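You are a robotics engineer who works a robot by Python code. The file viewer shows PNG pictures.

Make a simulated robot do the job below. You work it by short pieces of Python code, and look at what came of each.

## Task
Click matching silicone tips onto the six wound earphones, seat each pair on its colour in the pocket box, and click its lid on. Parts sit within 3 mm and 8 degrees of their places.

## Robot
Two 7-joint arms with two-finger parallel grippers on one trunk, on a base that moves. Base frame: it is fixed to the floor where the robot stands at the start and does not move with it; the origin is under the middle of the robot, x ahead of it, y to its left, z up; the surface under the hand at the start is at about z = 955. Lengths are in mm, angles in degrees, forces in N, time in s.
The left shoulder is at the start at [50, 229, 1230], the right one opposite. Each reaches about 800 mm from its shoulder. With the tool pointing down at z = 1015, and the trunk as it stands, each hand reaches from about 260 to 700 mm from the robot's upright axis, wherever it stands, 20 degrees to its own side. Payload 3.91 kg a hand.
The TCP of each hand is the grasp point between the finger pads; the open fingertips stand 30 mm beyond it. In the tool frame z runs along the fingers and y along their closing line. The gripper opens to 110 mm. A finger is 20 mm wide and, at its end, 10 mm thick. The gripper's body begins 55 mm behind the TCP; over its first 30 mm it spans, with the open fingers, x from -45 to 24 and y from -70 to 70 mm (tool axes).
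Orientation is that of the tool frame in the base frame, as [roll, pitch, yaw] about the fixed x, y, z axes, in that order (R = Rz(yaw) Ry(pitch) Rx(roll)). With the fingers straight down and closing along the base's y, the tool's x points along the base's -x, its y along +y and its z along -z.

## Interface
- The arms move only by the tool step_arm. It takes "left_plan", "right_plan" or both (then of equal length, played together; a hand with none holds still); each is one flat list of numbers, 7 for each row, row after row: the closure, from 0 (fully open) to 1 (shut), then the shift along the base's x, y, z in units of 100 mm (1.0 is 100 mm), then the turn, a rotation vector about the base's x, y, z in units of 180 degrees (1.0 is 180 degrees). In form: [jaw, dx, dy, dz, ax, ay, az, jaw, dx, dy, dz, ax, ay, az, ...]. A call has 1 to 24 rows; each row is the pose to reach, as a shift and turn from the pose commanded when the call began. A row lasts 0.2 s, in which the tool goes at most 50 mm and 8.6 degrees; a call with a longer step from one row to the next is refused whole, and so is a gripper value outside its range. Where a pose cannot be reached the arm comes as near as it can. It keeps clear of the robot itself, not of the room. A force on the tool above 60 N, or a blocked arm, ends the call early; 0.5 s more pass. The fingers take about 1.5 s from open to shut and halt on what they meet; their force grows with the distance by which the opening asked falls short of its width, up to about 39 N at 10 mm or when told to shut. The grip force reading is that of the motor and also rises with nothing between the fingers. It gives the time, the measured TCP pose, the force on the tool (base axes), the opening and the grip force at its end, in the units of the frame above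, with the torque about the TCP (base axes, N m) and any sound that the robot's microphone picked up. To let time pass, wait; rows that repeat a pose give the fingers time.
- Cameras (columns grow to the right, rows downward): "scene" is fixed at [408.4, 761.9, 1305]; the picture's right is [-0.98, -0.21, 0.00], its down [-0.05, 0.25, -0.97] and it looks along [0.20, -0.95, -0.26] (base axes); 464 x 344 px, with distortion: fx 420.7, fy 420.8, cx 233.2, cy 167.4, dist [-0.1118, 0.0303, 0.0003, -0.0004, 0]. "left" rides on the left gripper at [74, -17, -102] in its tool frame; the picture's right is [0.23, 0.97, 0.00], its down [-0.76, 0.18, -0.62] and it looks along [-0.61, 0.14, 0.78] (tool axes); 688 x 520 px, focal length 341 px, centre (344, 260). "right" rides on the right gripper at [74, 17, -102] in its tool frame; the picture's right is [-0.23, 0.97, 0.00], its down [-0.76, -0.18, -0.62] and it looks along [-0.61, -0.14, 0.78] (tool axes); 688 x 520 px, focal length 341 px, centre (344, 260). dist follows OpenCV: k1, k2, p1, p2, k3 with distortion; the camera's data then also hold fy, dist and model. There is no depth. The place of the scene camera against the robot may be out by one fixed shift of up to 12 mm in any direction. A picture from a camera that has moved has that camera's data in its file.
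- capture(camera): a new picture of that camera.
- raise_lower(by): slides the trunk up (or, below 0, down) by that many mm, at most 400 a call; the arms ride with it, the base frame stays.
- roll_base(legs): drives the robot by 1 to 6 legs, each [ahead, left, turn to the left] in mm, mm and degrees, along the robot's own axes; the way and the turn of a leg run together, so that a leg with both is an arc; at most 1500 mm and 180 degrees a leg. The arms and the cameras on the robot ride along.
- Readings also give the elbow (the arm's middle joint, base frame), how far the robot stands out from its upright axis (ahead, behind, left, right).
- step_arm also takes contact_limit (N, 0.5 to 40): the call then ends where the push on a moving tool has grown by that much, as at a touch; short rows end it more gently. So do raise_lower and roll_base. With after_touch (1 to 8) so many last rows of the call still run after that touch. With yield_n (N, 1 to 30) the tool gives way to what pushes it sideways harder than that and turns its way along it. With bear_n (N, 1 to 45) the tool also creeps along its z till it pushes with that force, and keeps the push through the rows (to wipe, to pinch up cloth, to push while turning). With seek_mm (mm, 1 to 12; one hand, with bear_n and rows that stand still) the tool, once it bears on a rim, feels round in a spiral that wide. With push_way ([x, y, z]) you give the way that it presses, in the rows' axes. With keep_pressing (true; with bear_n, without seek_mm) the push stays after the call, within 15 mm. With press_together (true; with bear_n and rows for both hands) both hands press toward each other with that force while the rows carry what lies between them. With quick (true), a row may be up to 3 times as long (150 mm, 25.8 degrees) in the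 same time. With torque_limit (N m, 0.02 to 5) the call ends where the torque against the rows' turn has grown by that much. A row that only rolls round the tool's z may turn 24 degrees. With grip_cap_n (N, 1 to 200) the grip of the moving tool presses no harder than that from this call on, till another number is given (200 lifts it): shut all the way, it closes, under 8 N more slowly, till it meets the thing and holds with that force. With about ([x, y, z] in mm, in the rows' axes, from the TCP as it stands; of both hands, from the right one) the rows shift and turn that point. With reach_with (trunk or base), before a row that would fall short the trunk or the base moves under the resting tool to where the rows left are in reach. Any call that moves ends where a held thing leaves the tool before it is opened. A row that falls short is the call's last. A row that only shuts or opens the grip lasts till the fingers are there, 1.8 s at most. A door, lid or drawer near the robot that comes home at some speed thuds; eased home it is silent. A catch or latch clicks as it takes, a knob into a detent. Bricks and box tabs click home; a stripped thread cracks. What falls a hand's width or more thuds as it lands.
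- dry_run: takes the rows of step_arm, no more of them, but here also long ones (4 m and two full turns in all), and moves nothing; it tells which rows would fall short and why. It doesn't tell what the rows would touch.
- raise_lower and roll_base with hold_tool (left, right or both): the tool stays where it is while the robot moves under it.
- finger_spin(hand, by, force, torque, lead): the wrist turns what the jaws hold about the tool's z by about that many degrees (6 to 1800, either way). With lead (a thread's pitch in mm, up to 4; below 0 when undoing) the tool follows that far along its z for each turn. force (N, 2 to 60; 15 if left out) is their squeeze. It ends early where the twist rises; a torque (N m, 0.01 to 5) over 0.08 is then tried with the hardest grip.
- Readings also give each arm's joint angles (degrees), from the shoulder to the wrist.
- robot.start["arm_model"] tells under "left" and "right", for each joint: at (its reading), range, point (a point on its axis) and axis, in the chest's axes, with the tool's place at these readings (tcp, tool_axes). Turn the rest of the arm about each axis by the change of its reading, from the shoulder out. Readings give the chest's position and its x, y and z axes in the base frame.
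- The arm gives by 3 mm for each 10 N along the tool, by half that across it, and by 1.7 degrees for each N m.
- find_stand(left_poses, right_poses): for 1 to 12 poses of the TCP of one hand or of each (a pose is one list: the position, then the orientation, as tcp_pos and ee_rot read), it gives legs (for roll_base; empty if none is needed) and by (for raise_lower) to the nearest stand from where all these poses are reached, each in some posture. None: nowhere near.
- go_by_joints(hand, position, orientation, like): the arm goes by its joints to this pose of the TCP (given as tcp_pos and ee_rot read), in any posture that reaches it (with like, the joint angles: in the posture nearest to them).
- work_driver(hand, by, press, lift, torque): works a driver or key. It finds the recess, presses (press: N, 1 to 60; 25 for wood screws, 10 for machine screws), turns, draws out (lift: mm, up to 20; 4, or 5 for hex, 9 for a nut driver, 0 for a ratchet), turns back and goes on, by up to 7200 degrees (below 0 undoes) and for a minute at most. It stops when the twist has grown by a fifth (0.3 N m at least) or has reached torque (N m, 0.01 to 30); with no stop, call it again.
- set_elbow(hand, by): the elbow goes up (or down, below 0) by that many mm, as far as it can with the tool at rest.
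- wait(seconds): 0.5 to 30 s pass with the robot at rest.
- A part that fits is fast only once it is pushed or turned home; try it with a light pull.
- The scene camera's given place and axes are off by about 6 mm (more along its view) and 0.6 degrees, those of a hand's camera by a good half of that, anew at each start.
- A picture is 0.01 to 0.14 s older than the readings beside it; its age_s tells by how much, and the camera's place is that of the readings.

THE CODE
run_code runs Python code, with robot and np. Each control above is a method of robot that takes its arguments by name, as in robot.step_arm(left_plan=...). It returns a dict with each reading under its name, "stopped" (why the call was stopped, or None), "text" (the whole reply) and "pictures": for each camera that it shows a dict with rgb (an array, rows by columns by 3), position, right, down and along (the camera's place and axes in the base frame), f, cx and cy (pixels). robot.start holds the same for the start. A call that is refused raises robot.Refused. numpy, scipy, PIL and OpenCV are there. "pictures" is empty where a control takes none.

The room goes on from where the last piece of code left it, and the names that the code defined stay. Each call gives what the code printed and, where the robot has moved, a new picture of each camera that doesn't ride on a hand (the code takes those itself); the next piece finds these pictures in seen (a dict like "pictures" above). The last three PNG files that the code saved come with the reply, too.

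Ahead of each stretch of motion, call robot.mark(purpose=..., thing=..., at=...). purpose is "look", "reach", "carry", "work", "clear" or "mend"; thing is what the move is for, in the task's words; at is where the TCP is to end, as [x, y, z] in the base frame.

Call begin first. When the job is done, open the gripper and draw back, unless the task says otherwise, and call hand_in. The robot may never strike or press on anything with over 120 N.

Request:
begin()

```text
The code runs in /workdir/runs/start0.
t: 0.0
left_tcp_pos: [303.5, 180.1, 1217.5]
left_ee_rot: [-179.9, 0.0, -179.9]
left_force: [-0.8, 0.1, 0.4]
left_torque: [0.02, 0.01, -0.01]
left_gripper_width: 110.1
left_grasp_force: 0.0
left_joint angles: [111.6, 51.3, -74.7, 125.8, 121.0, -106.7, 81.2]
left_elbow: [238.5, 459.9, 1310.8]
right_tcp_pos: [335.4, -106.5, 1290.3]
right_ee_rot: [-179.9, 0.0, 179.9]
right_force: [0.4, 0.8, -0.4]
right_torque: [0.03, -0.02, -0.03]
right_gripper_width: 110.1
right_grasp_force: 0.0
right_joint angles: [112.8, 31.0, -67.4, 106.0, -58.9, 115.2, -93.8]
right_elbow: [302.3, -373.3, 1345.5]
trunk travel left (down, up): [-450.0, 53.0]
robot x, y, heading: [-1.3, 4.0, 0.2]
stands out: [381.0, 295.0, 523.0, 439.0]
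chest position: [0.1, 0.6, 1229.6]
chest axes: [[1.0, 0.0, 0.0], [0.0, 1.0, 0.0], [0.0, 0.0, 1.0]]
at 0 s; pictures: scene
```

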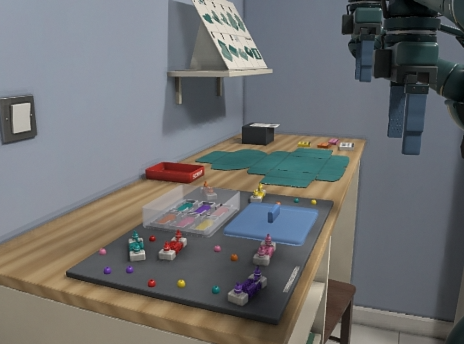

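```python
from PIL import Image
import cv2, json
def show(pic,name,scale=1,crop=None):
    a=pic['rgb'] if isinstance(pic,dict) else pic
    im=Image.fromarray(np.asarray(a).astype(np.uint8))
    if crop: im=im.crop(crop)
    if scale!=1: im=im.resize((int(im.width*scale),int(im.height*scale)),Image.LANCZOS)
    im.save(name)
print({k:v for k,v in robot.start.items() if k not in('pictures','text')})
P={}
for c in ['scene','left','right']:
    r=robot.capture(camera=c)
    P[c]=r['pictures'][c]
    print(c,{k:v for k,v in P[c].items() if k!='rgb'})
show(P['scene'],'scene.png',3)
show(P['left'],'left.png',2)
show(P['right'],'right.png',2)
```

```text
{'stopped': None, 't': 0.0, 'left_tcp_pos': [303.5, 180.1, 1217.5], 'left_ee_rot': [-179.9, 0.0, -179.9], 'left_force': [-0.8, 0.1, 0.4], 'left_torque': [0.02, 0.01, -0.01], 'left_gripper_width': 110.1, 'left_grasp_force': 0.0, 'left_joint angles': [111.6, 51.3, -74.7, 125.8, 121.0, -106.7, 81.2], 'left_elbow': [238.5, 459.9, 1310.8], 'right_tcp_pos': [335.4, -106.5, 1290.3], 'right_ee_rot': [-179.9, 0.0, 179.9], 'right_force': [0.4, 0.8, -0.4], 'right_torque': [0.03, -0.02, -0.03], 'right_gripper_width': 110.1, 'right_grasp_force': 0.0, 'right_joint angles': [112.8, 31.0, -67.4, 106.0, -58.9, 115.2, -93.8], 'right_elbow': [302.3, -373.3, 1345.5], 'trunk travel left (down, up)': [-450.0, 53.0], 'robot x, y, heading': [-1.3, 4.0, 0.2], 'stands out': [381.0, 295.0, 523.0, 439.0], 'chest position': [0.1, 0.6, 1229.6], 'chest axes': [[1.0, 0.0, 0.0], [0.0, 1.0, 0.0], [0.0, 0.0, 1.0]], 'arm_model': {'left': {'at': [111.6, 51.27, -74.66, 125.85, 121.01, -106.73, 81.24], 'range': [[-66.0, 170.0], [-23.0, 147.0], [-147.0, 147.0], [2.0, 144.0], [-164.0, 164.0], [-115.0, 115.0], [-172.0, 172.0]], 'point': [[50.0, 164.6, 0.0], [50.0, 229.0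, 0.0], [104.1, 301.6, 21.4], [242.4, 458.8, 81.9], [273.0, 373.5, 119.5], [303.1, 180.6, 178.4], [303.1, 180.5, 123.4]], 'axis': [[0.0, -1.0, 0.0], [-0.3682, 0.0, 0.9298], [-0.5817, -0.7801, -0.2303], [0.5469, -0.1655, -0.8207], [-0.1474, 0.9459, -0.289], [-0.9881, -0.1539, 0.0002], [0.0001, 0.0012, 1.0]], 'slides': [False, False, False, False, False, False, False], 'tcp': [303.1, 180.3, -11.6], 'tool_axes': [[-1.0, -0.0015, 0.0001], [-0.0015, 1.0, -0.0012], [-0.0001, -0.0012, -1.0]]}, 'right': {'at': [112.83, 30.96, -67.44, 105.98, -58.86, 115.16, -93.81], 'range': [[-66.0, 170.0], [-23.0, 147.0], [-147.0, 147.0], [2.0, 144.0], [-164.0, 164.0], [-115.0, 115.0], [-172.0, 172.0]], 'point': [[50.0, -164.6, 0.0], [50.0, -229.0, 0.0], [123.5, -276.8, 30.9], [300.8, -372.6, 113.9], [323.4, -291.5, 164.1], [335.6, -107.3, 250.9], [335.6, -107.2, 195.9]], 'axis': [[0.0, -1.0, 0.0], [0.388, 0.0, -0.9216], [0.7904, -0.5144, 0.3328], [-0.5402, -0.329, 0.7746], [0.0602, 0.903, 0.4255], [-0.9978, 0.0665, 0.0], [0.0, 0.0003, -1.0]], 'slides': [False, False, False, False, False, False, False], 'tcp': [335.6, -107.2, 60.9], 'tool_axes': [[-1.0, 0.0001, 0.0], [0.0001, 1.0, 0.0003], [0.0, 0.0003, -1.0]]}}}
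scene {'position': array([ 408.4,  761.9, 1305. ]), 'right': array([-0.9783, -0.2073,  0.    ]), 'down': array([-0.053 ,  0.2502, -0.9667]), 'along': array([ 0.2004, -0.9457, -0.2558]), 'f': 420.7, 'cx': 233.2, 'cy': 167.4, 'fy': 420.8, 'dist': array([-0.1118,  0.0303,  0.0003, -0.0004,  0.    ]), 'model': 'radial', 'age_s': 0.039}
left {'position': array([ 226.8,  162.5, 1320.2]), 'right': array([-0.2293,  0.9734, -0.0013]), 'down': array([0.7603, 0.1799, 0.6242]), 'along': array([ 0.6078,  0.1422, -0.7813]), 'f': 340.9, 'cx': 344.0, 'cy': 260.0, 'age_s': 0.033}
right {'position': array([ 263.1,  -89.9, 1391.8]), 'right': array([ 0.2273,  0.9738, -0.0017]), 'down': array([ 0.7621, -0.1768,  0.6229]), 'along': array([ 0.6062, -0.1428, -0.7824]), 'f': 340.9, 'cx': 344.0, 'cy': 260.0, 'age_s': 0.052}
at 0 s; pictures: scene.png, left.png, right.png
```

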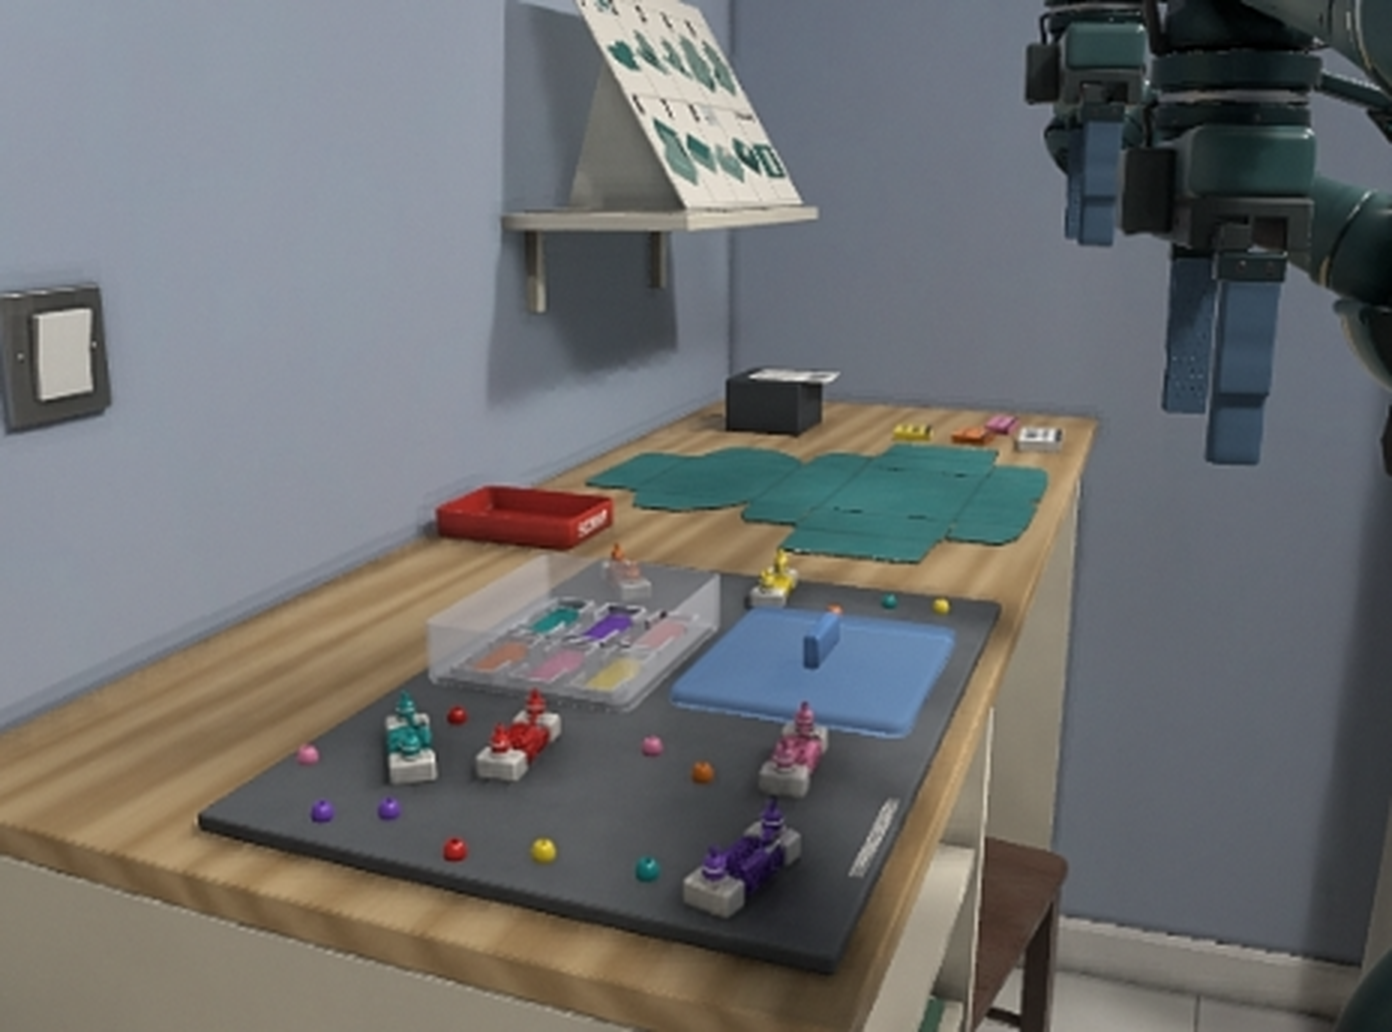

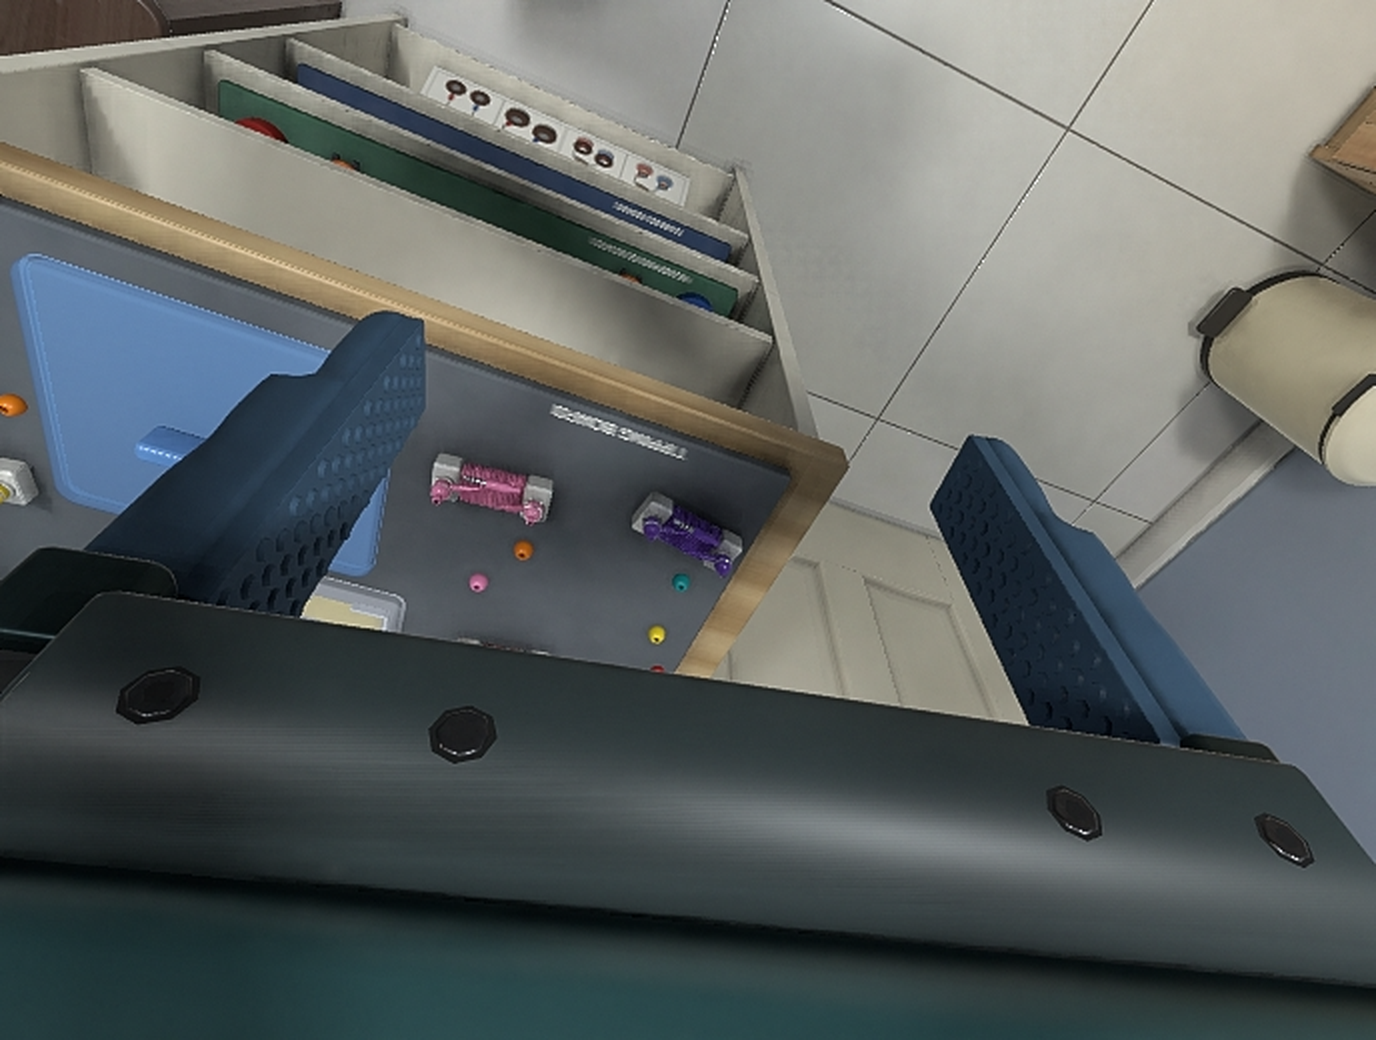

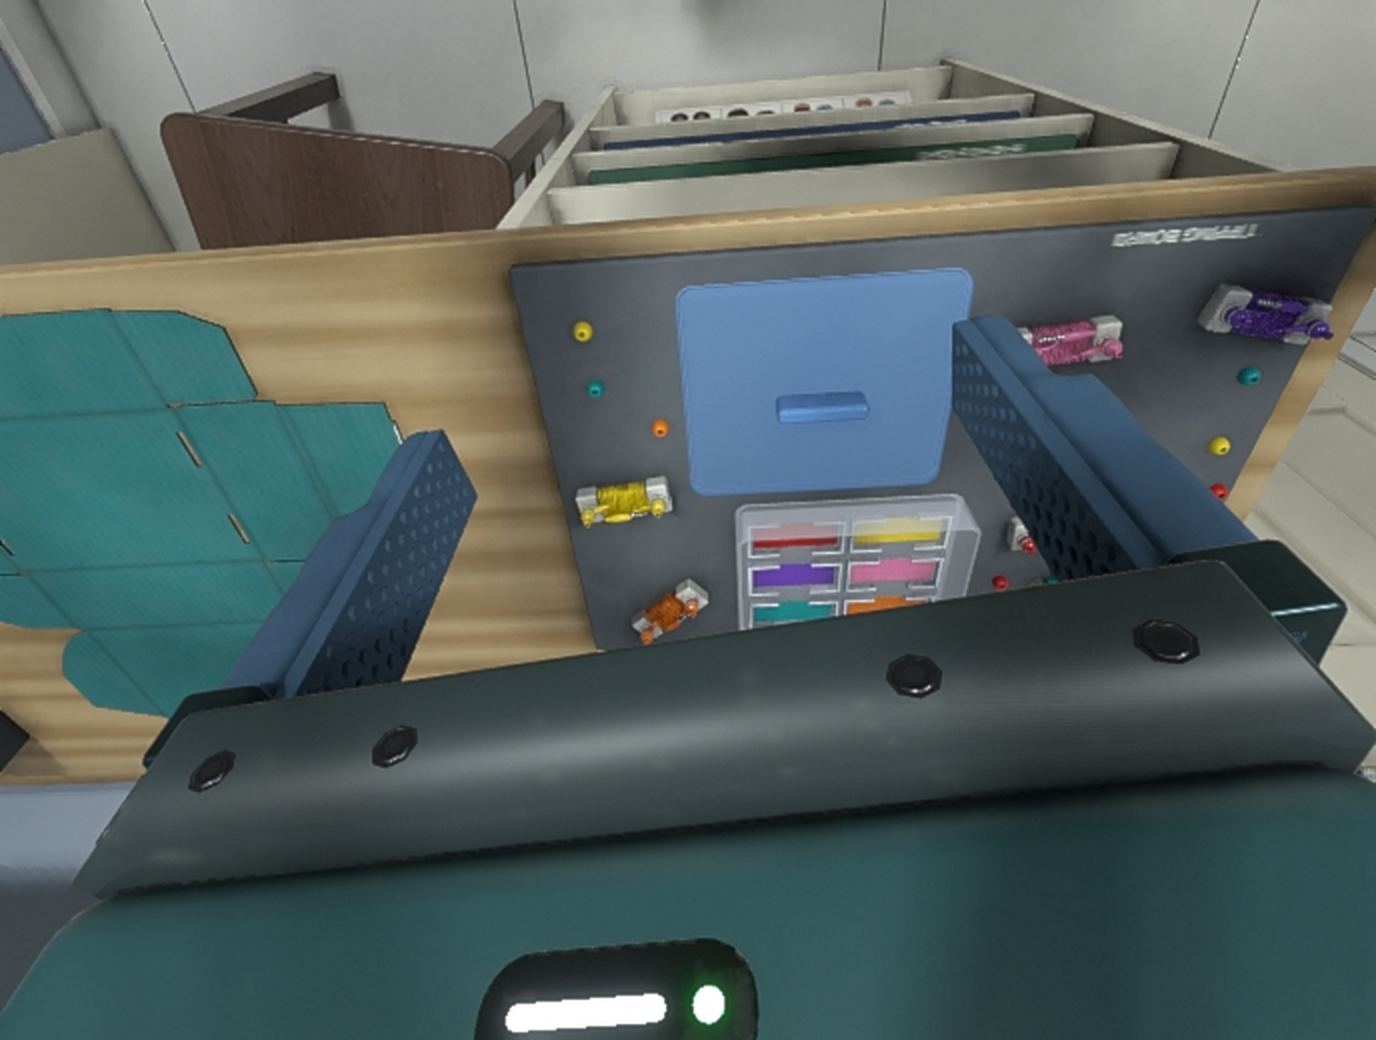

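```python
show(P['scene'],'scene.png',5,(60,170,340,330))
show(P['left'],'left.png',6,(190,190,420,350))
show(P['right'],'right.png',5,(250,100,530,335))
```

```text
at 0 s; pictures: scene.png, left.png, right.png
```

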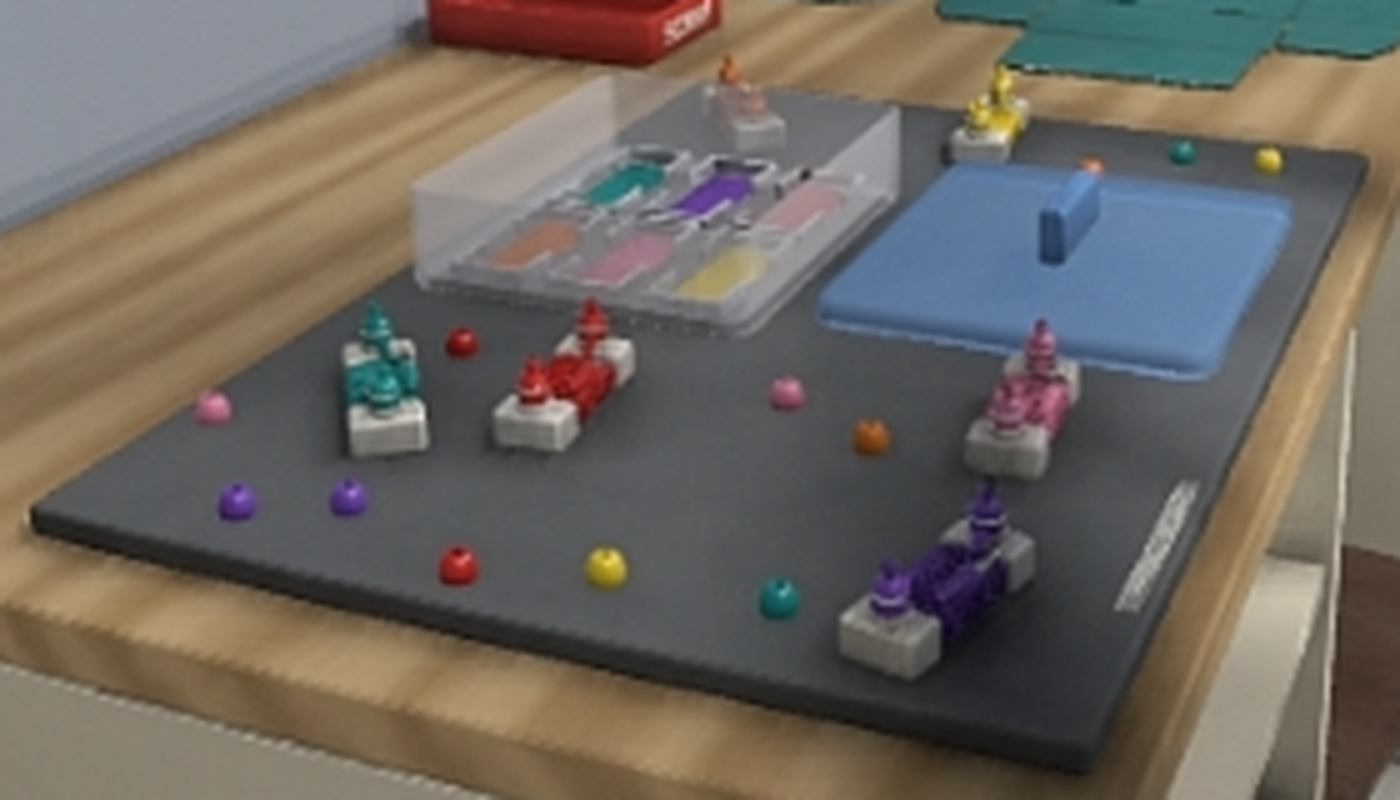

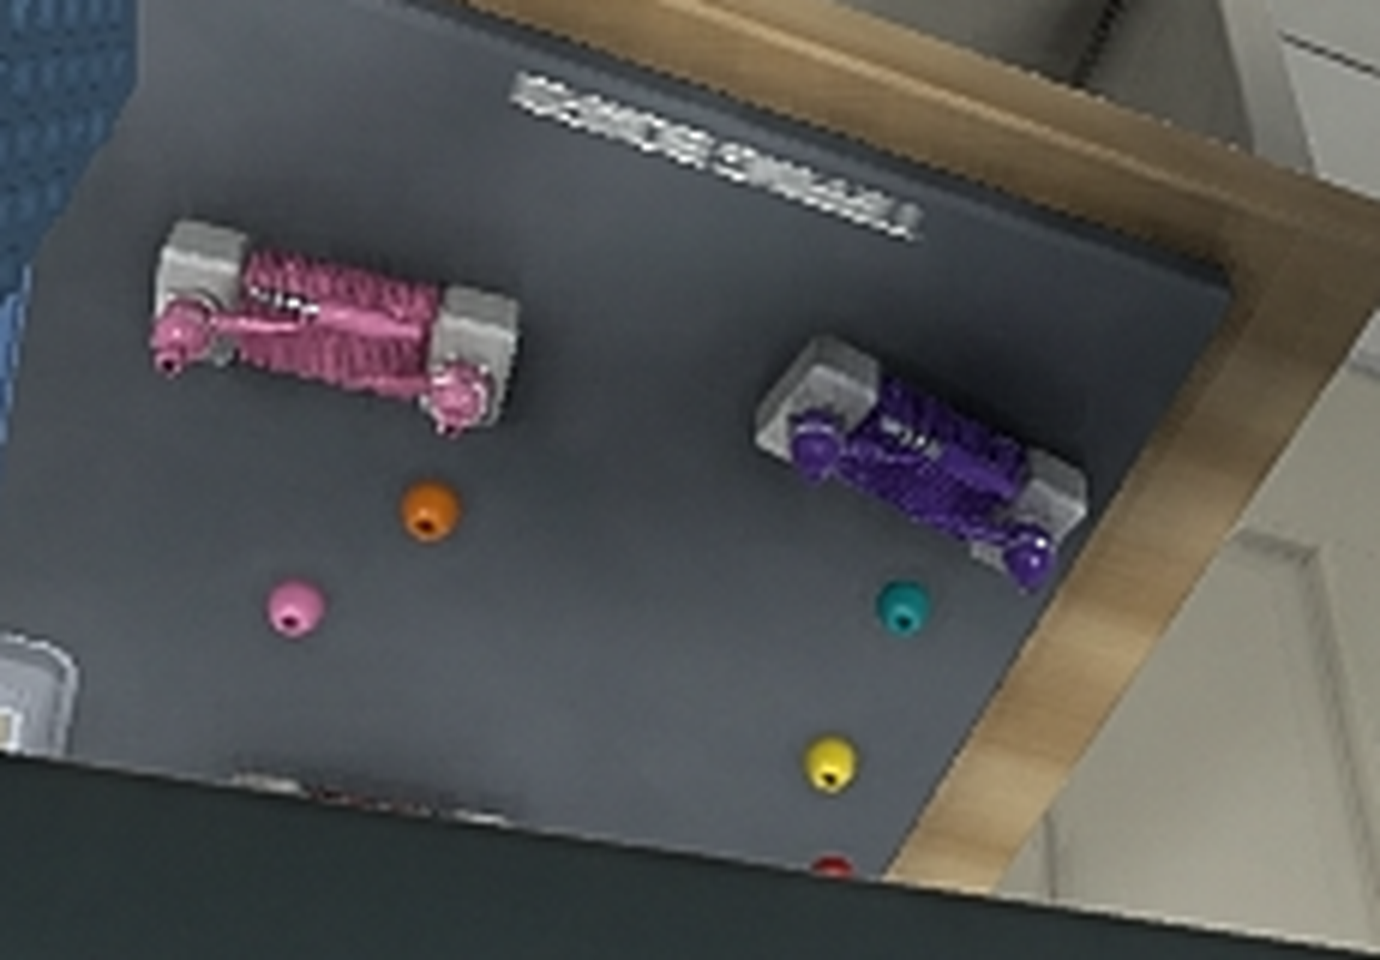

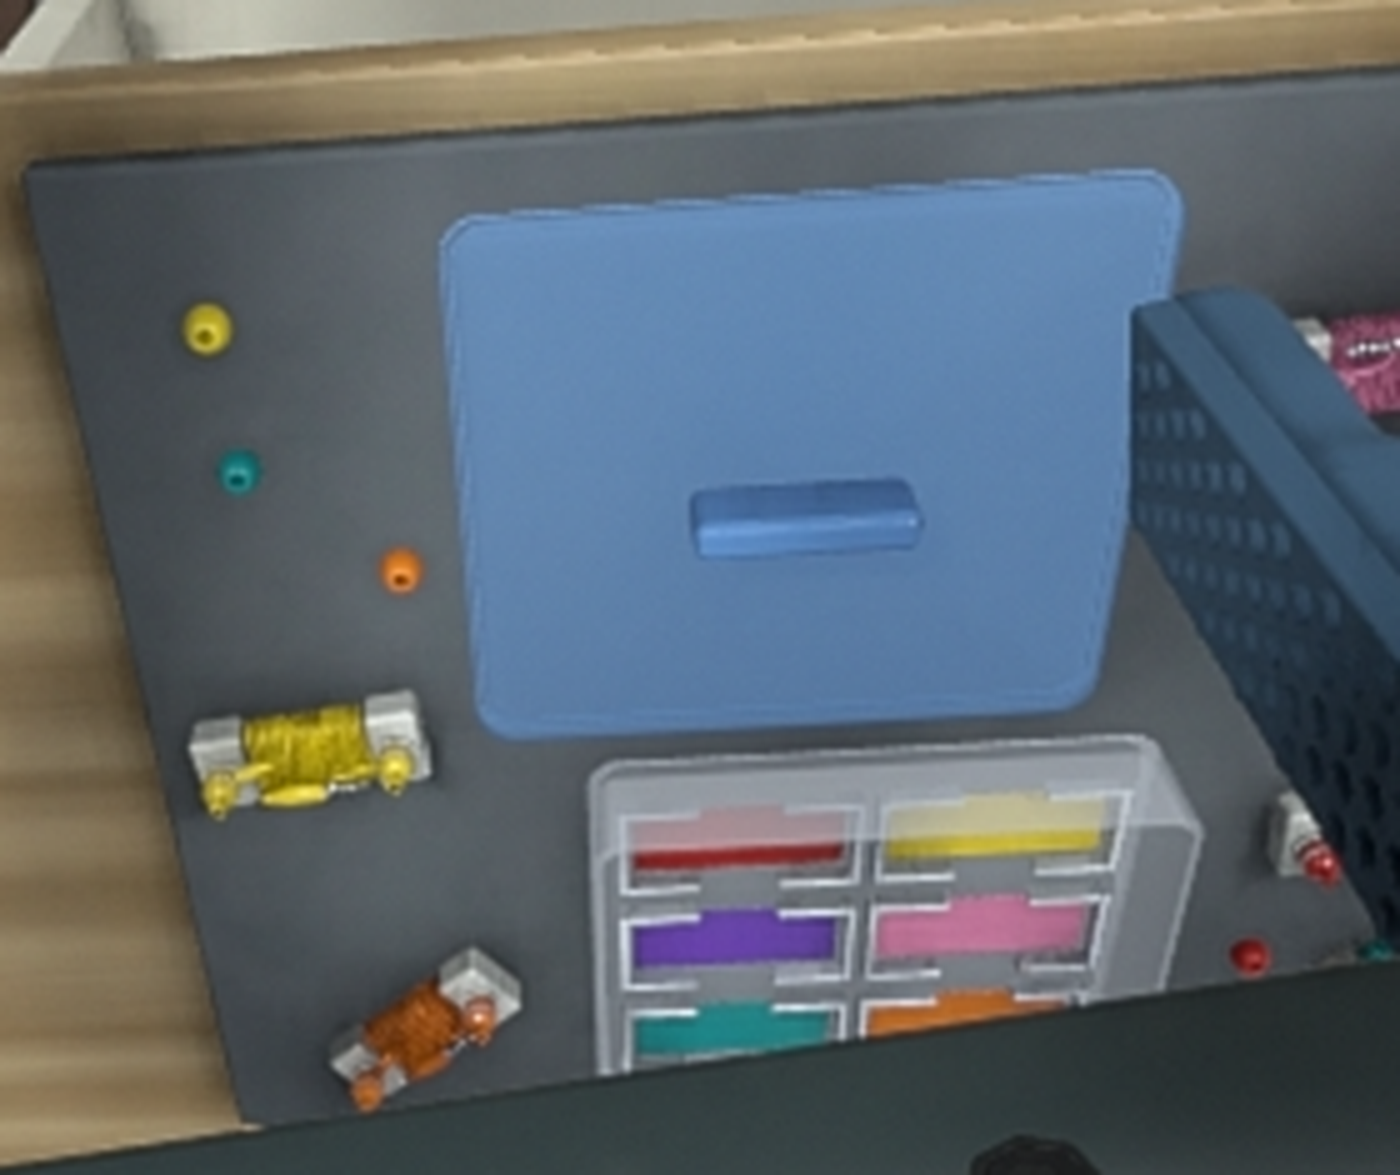

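```python
from scipy.spatial.transform import Rotation as Rot
from scipy.optimize import least_squares
def Kof(p): return np.array([[p['f'],0,p['cx']],[0,p.get('fy',p['f']),p['cy']],[0,0,1.]])
def Rc(p):
    M=np.array([p['right'],p['down'],p['along']],float)
    u,s,vt=np.linalg.svd(M); return u@vt
def ray(p,uv):
    uv=np.array(uv,float).reshape(-1,1,2)
    n=cv2.undistortPoints(uv,Kof(p),np.array(p.get('dist',np.zeros(5)),float)).reshape(-1,2)
    d=np.c_[n,np.ones(len(n))]@Rc(p)
    d/=np.linalg.norm(d,axis=1)[:,None]
    return d[0] if len(d)==1 else d
def onz(p,uv,z):
    d=ray(p,uv); o=np.array(p['position'],float)
    if d.ndim==1: return o+d*(z-o[2])/d[2]
    return o+d*((z-o[2])/d[:,2])[:,None]
def proj(p,X):
    X=np.array(X,float); sh=X.shape
    c=(X.reshape(-1,3)-np.array(p['position'],float))@Rc(p).T
    x=c[:,0]/c[:,2]; y=c[:,1]/c[:,2]
    if 'dist' in p:
        k1,k2,p1,p2,k3=p['dist']; r2=x*x+y*y; f=1+k1*r2+k2*r2*r2+k3*r2**3
        x,y=x*f+2*p1*x*y+p2*(r2+2*x*x), y*f+p1*(r2+2*y*y)+2*p2*x*y
    return np.c_[p['f']*x+p['cx'],p.get('fy',p['f'])*y+p['cy']].reshape(sh[:-1]+(2,))
def tri(obs):
    A=np.zeros((3,3));b=np.zeros(3)
    for p,uv in obs:
        d=ray(p,uv);M=np.eye(3)-np.outer(d,d);A+=M;b+=M@np.array(p['position'],float)
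    X=np.linalg.solve(A,b)
    return X,[np.round(proj(p,X)-np.array(uv),1) for p,uv in obs]
def ortho(p,z,xr,yr,s):
    # picture: up=+x, left=+y
    xs=np.arange(xr[1],xr[0],-1/s); ys=np.arange(yr[1],yr[0],-1/s)
    Y,X=np.meshgrid(ys,xs)
    uv=proj(p,np.stack([X,Y,np.full_like(X,z)],-1)).astype(np.float32)
    return cv2.remap(np.asarray(p['rgb']).astype(np.uint8),uv[...,0],uv[...,1],cv2.INTER_CUBIC)
def S(x,y): return (60+x/5-0.5,170+y/5-0.5)
def Lp(x,y): return (190+x/6-0.5,190+y/6-0.5)
def Rp(x,y): return (250+x/5-0.5,100+y/5-0.5)
def R2(x,y): return (x/2-0.5,y/2-0.5)
np.set_printoptions(precision=1,suppress=True,linewidth=160)
pts={'teal1':[(P['scene'],S(779,598)),(P['left'],Lp(903,607)),(P['right'],R2(1249,376))],
'yel1':[(P['scene'],S(606,568)),(P['left'],Lp(831,764)),(P['right'],R2(1219,446))],
'red1':[(P['scene'],S(459,566)),(P['right'],R2(1218,492))],
'or1':[(P['scene'],S(870,438)),(P['left'],Lp(431,512))],
'pink1':[(P['scene'],S(787,393)),(P['left'],Lp(296,608))],
'red2':[(P['scene'],S(462,343)),(P['right'],Rp(1250,957))],
'yel2':[(P['scene'],S(1269,160)),(P['right'],Rp(207,329))],
'teal2':[(P['scene'],S(1182,153)),(P['right'],Rp(239,471))],
'or2':[(P['left'],(10/2,405/2)),(P['right'],Rp(401,570))],
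}
for k,o in pts.items(): print(k,*tri(o))
for k,uv in dict(pur1=(238,502),pur2=(349,498),pink2=(212,407)).items(): print(k,onz(P['scene'],S(*uv),965))
for c in P: show(ortho(P[c],961,(260,680),(-300,320),2.2),c+'.png')
```

```text
teal1 [550.1 229.9 973.6] [array([-1.3, -0.1]), array([-1.8, -0.9]), array([ 2.5, -1.1])]
yel1 [605.8 224.1 973.7] [array([-1.3, -0.3]), array([-1.7, -1.4]), array([ 2.4, -0.6])]
red1 [649.8 230.6 972.6] [array([-0.5, -0.5]), array([-0.1, -0.7])]
or1 [544.1 123.5 974.9] [array([-0.5, -0.6]), array([ 0.4, -0.9])]
pink1 [580.4  95.5 975.2] [array([-0.5, -0.7]), array([ 0.5, -1.1])]
red2 [712.7  74.9 971.6] [array([-0.2, -0.2]), array([-0.1, -0.3])]
yel2 [ 418.7 -197.1  973.3] [array([-0.6, -0.3]), array([-0.2, -1.3])]
teal2 [ 459.9 -201.9  972.2] [array([-0.5, -0.3]), array([-0.1, -1. ])]
or2 [ 497.1 -165.4  981. ] [array([-0.1, -0.5]), array([0.2, 0.4])]
pur1 [741.7 198.3 965. ]
pur2 [706.8 187.  965. ]
pink2 [785.5 135.6 965. ]
at 0 s; pictures: scene.png, left.png, right.png
```

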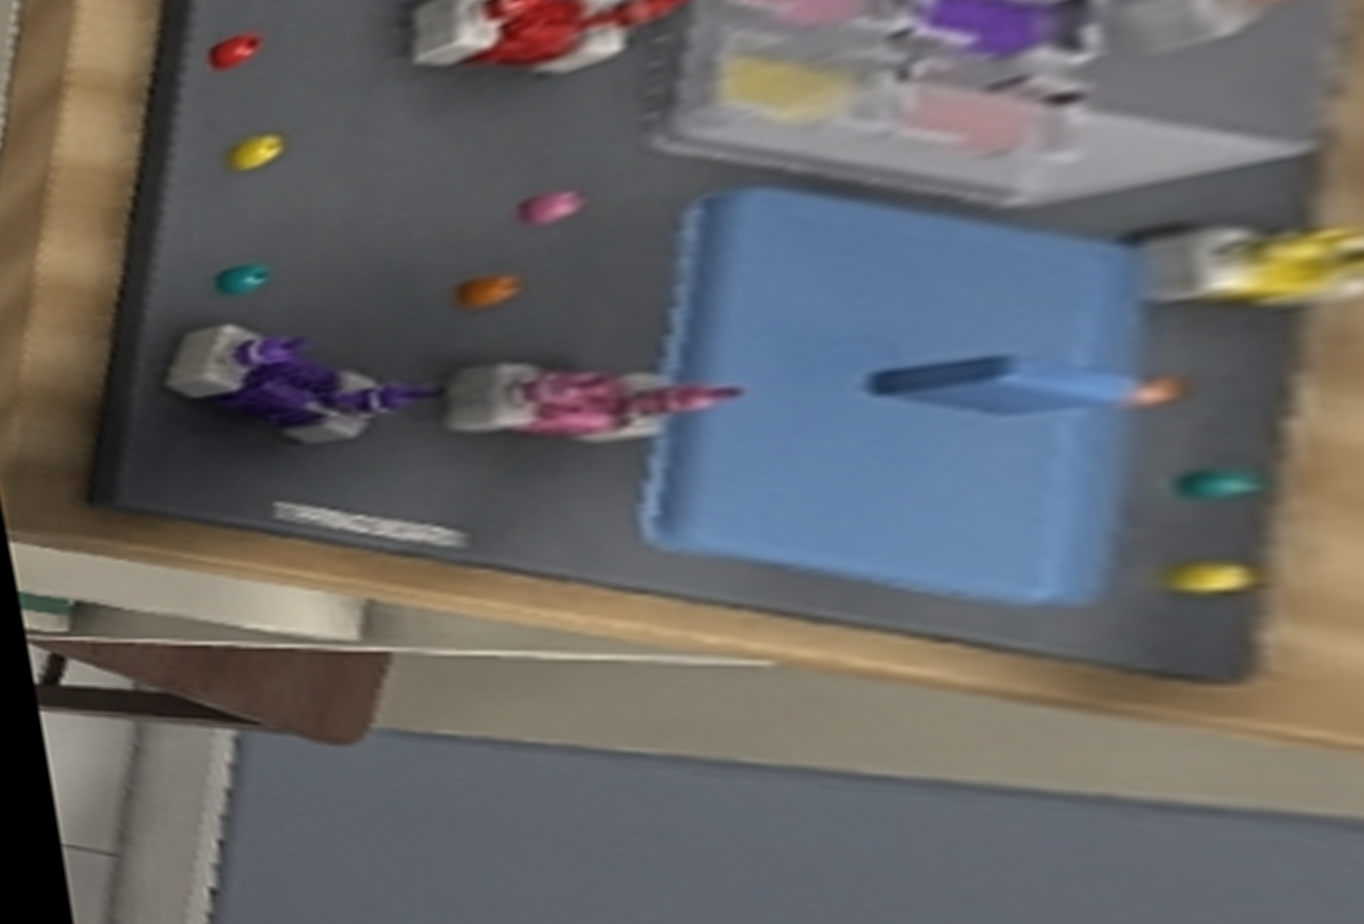

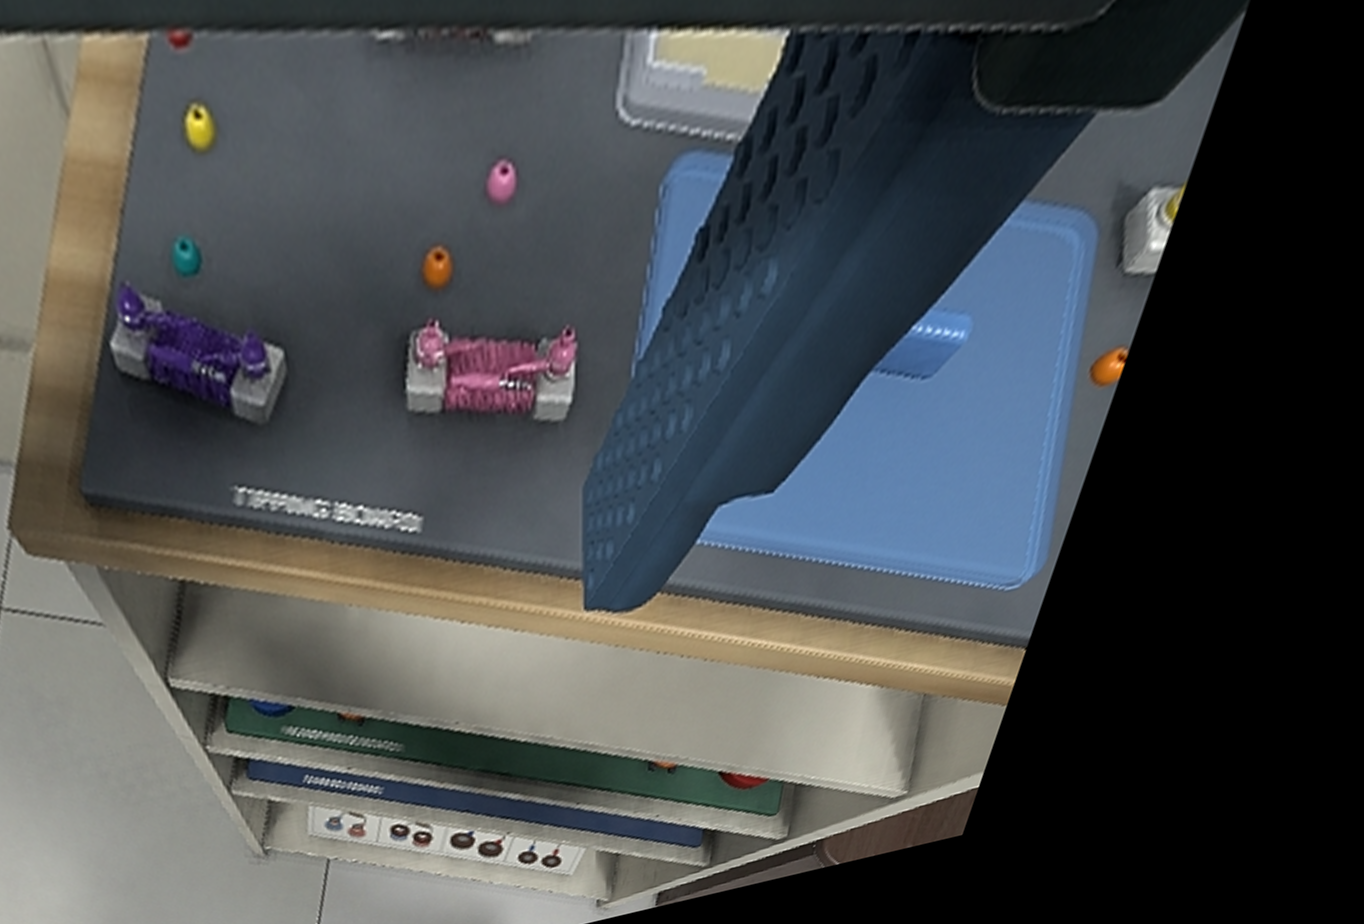

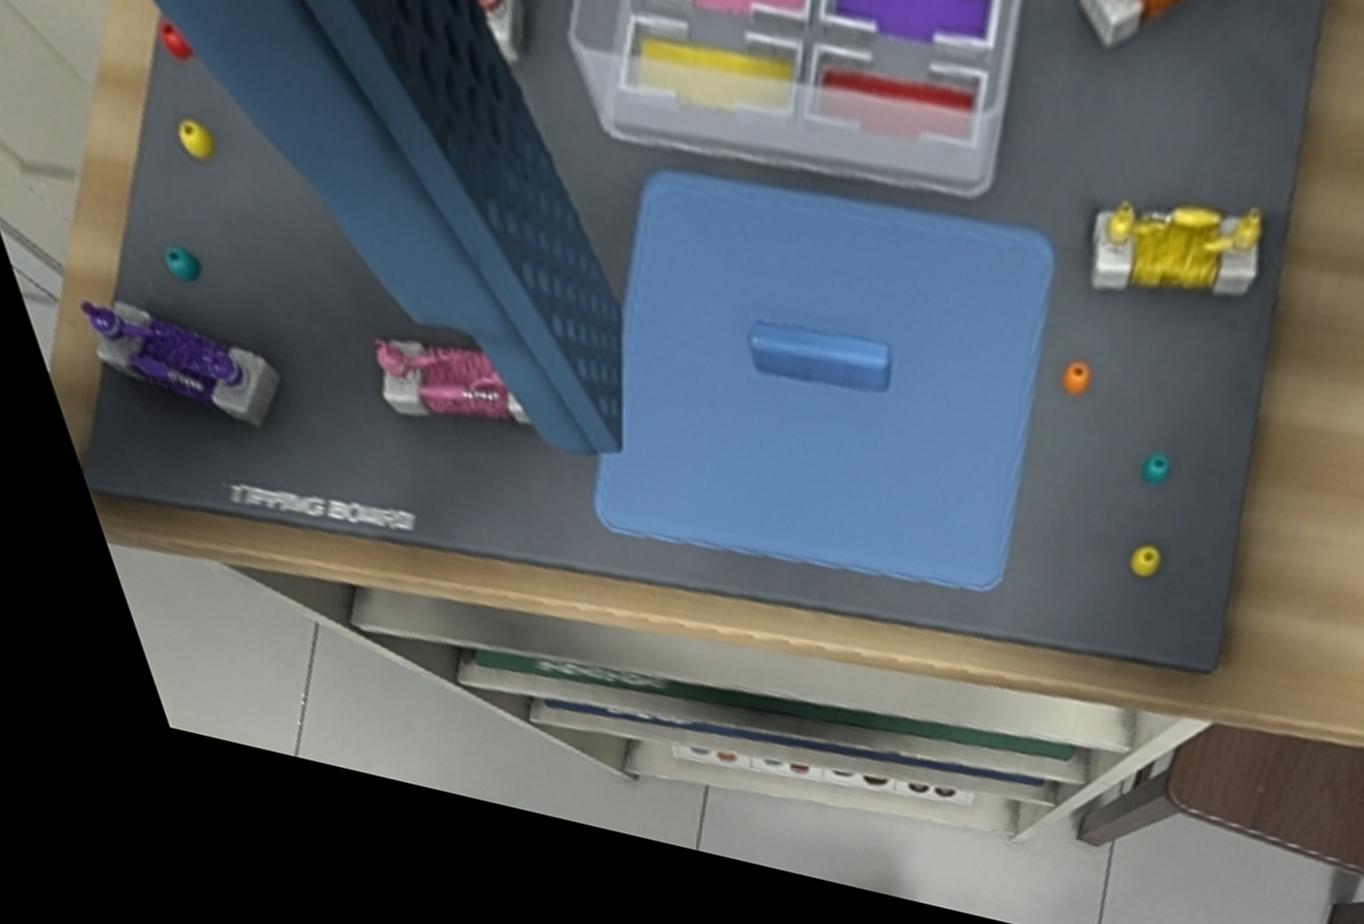

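```python
print('cab floor', onz(P['right'],R2(612,88),0), onz(P['right'],R2(945,60),0), onz(P['left'],R2(405,20),0), onz(P['left'],R2(738,165),0))
print(tri([(P['right'],R2(612,88)),(P['left'],R2(405,20))]), tri([(P['right'],R2(945,60)),(P['left'],R2(738,165))]))
print('table edge', onz(P['right'],R2(0,267),955), onz(P['right'],R2(500,230),955), onz(P['right'],R2(1370,168),955),onz(P['left'],R2(840,447),955))
print('chair', onz(P['right'],R2(175,113),450), onz(P['right'],R2(500,155),450), onz(P['right'],R2(325,75),0), onz(P['right'],R2(555,103),0))
for k,uv in dict(pur1=(238,502),pur2=(349,498),pink2=(212,407),red2=(462,343),red1=(459,566)).items(): print(k,onz(P['scene'],S(*uv),972))
show(ortho(P['scene'],972,(360,860),(-300,320),2.0),'scene.png')
show(ortho(P['right'],968,(360,860),(-300,320),2.0),'right.png')
D=[180,0,171]
allp=[[770,140,995],[730,205,995],[690,-190,1030],[418,-197,995],[550,230,995],[510,250,1030],[730,-90,1050]]
print(robot.find_stand(left_poses=[p+D for p in allp]))
print(robot.find_stand(right_poses=[p+D for p in allp]))
print(robot.find_stand(left_poses=[p+D for p in [[770,140,995],[730,205,995],[550,230,995],[730,0,1050]]],right_poses=[p+D for p in [[690,-190,1030],[418,-197,995],[730,-90,1050]]]))
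```

```text
cab floor [ 377.2 -256.     0. ] [466.8 305.8   0. ] [ 380.9 -258.8    0. ] [458.5 303.4   0. ]
(array([ 377.4, -253.8,   16.4]), [array([0.2, 0.5]), array([-0.1, -0.6])]) (array([462. , 303.7,   4.3]), [array([-0.3, -1.4]), array([-0.1,  1.4])])
table edge [ 303.1 -547.6  955. ] [ 354.  -230.5  955. ] [436.3 273.8 955. ] [430.8 307.9 955. ]
chair [ 245.8 -719.4  450. ] [ 376.3 -358.1  450. ] [ 247.1 -730.4    0. ] [ 375.9 -360.     0. ]
pur1 [734.8 209.9 972. ]
pur2 [700.6 198.9 972. ]
pink2 [777.7 148.5 972. ]
red2 [711.6  76.5 972. ]
red1 [648.9 230.9 972. ]
{'stopped': None, 'text': 'legs: [[75.0, 0.0, 0.0], [0.0, 0.0, -60.0]]\nby: 0.0', 'legs': [[75.0, 0.0, 0.0], [0.0, 0.0, -60.0]], 'by': 0.0, 'pictures': {}}
{'stopped': None, 'text': 'legs: [[75.0, 75.0, 0.0], [0.0, 0.0, 60.0]]\nby: 0.0', 'legs': [[75.0, 75.0, 0.0], [0.0, 0.0, 60.0]], 'by': 0.0, 'pictures': {}}
{'stopped': None, 'text': 'legs: None\nby: None', 'legs': None, 'by': None, 'pictures': {}}
at 0 s; pictures: scene, scene.png, right.png
```

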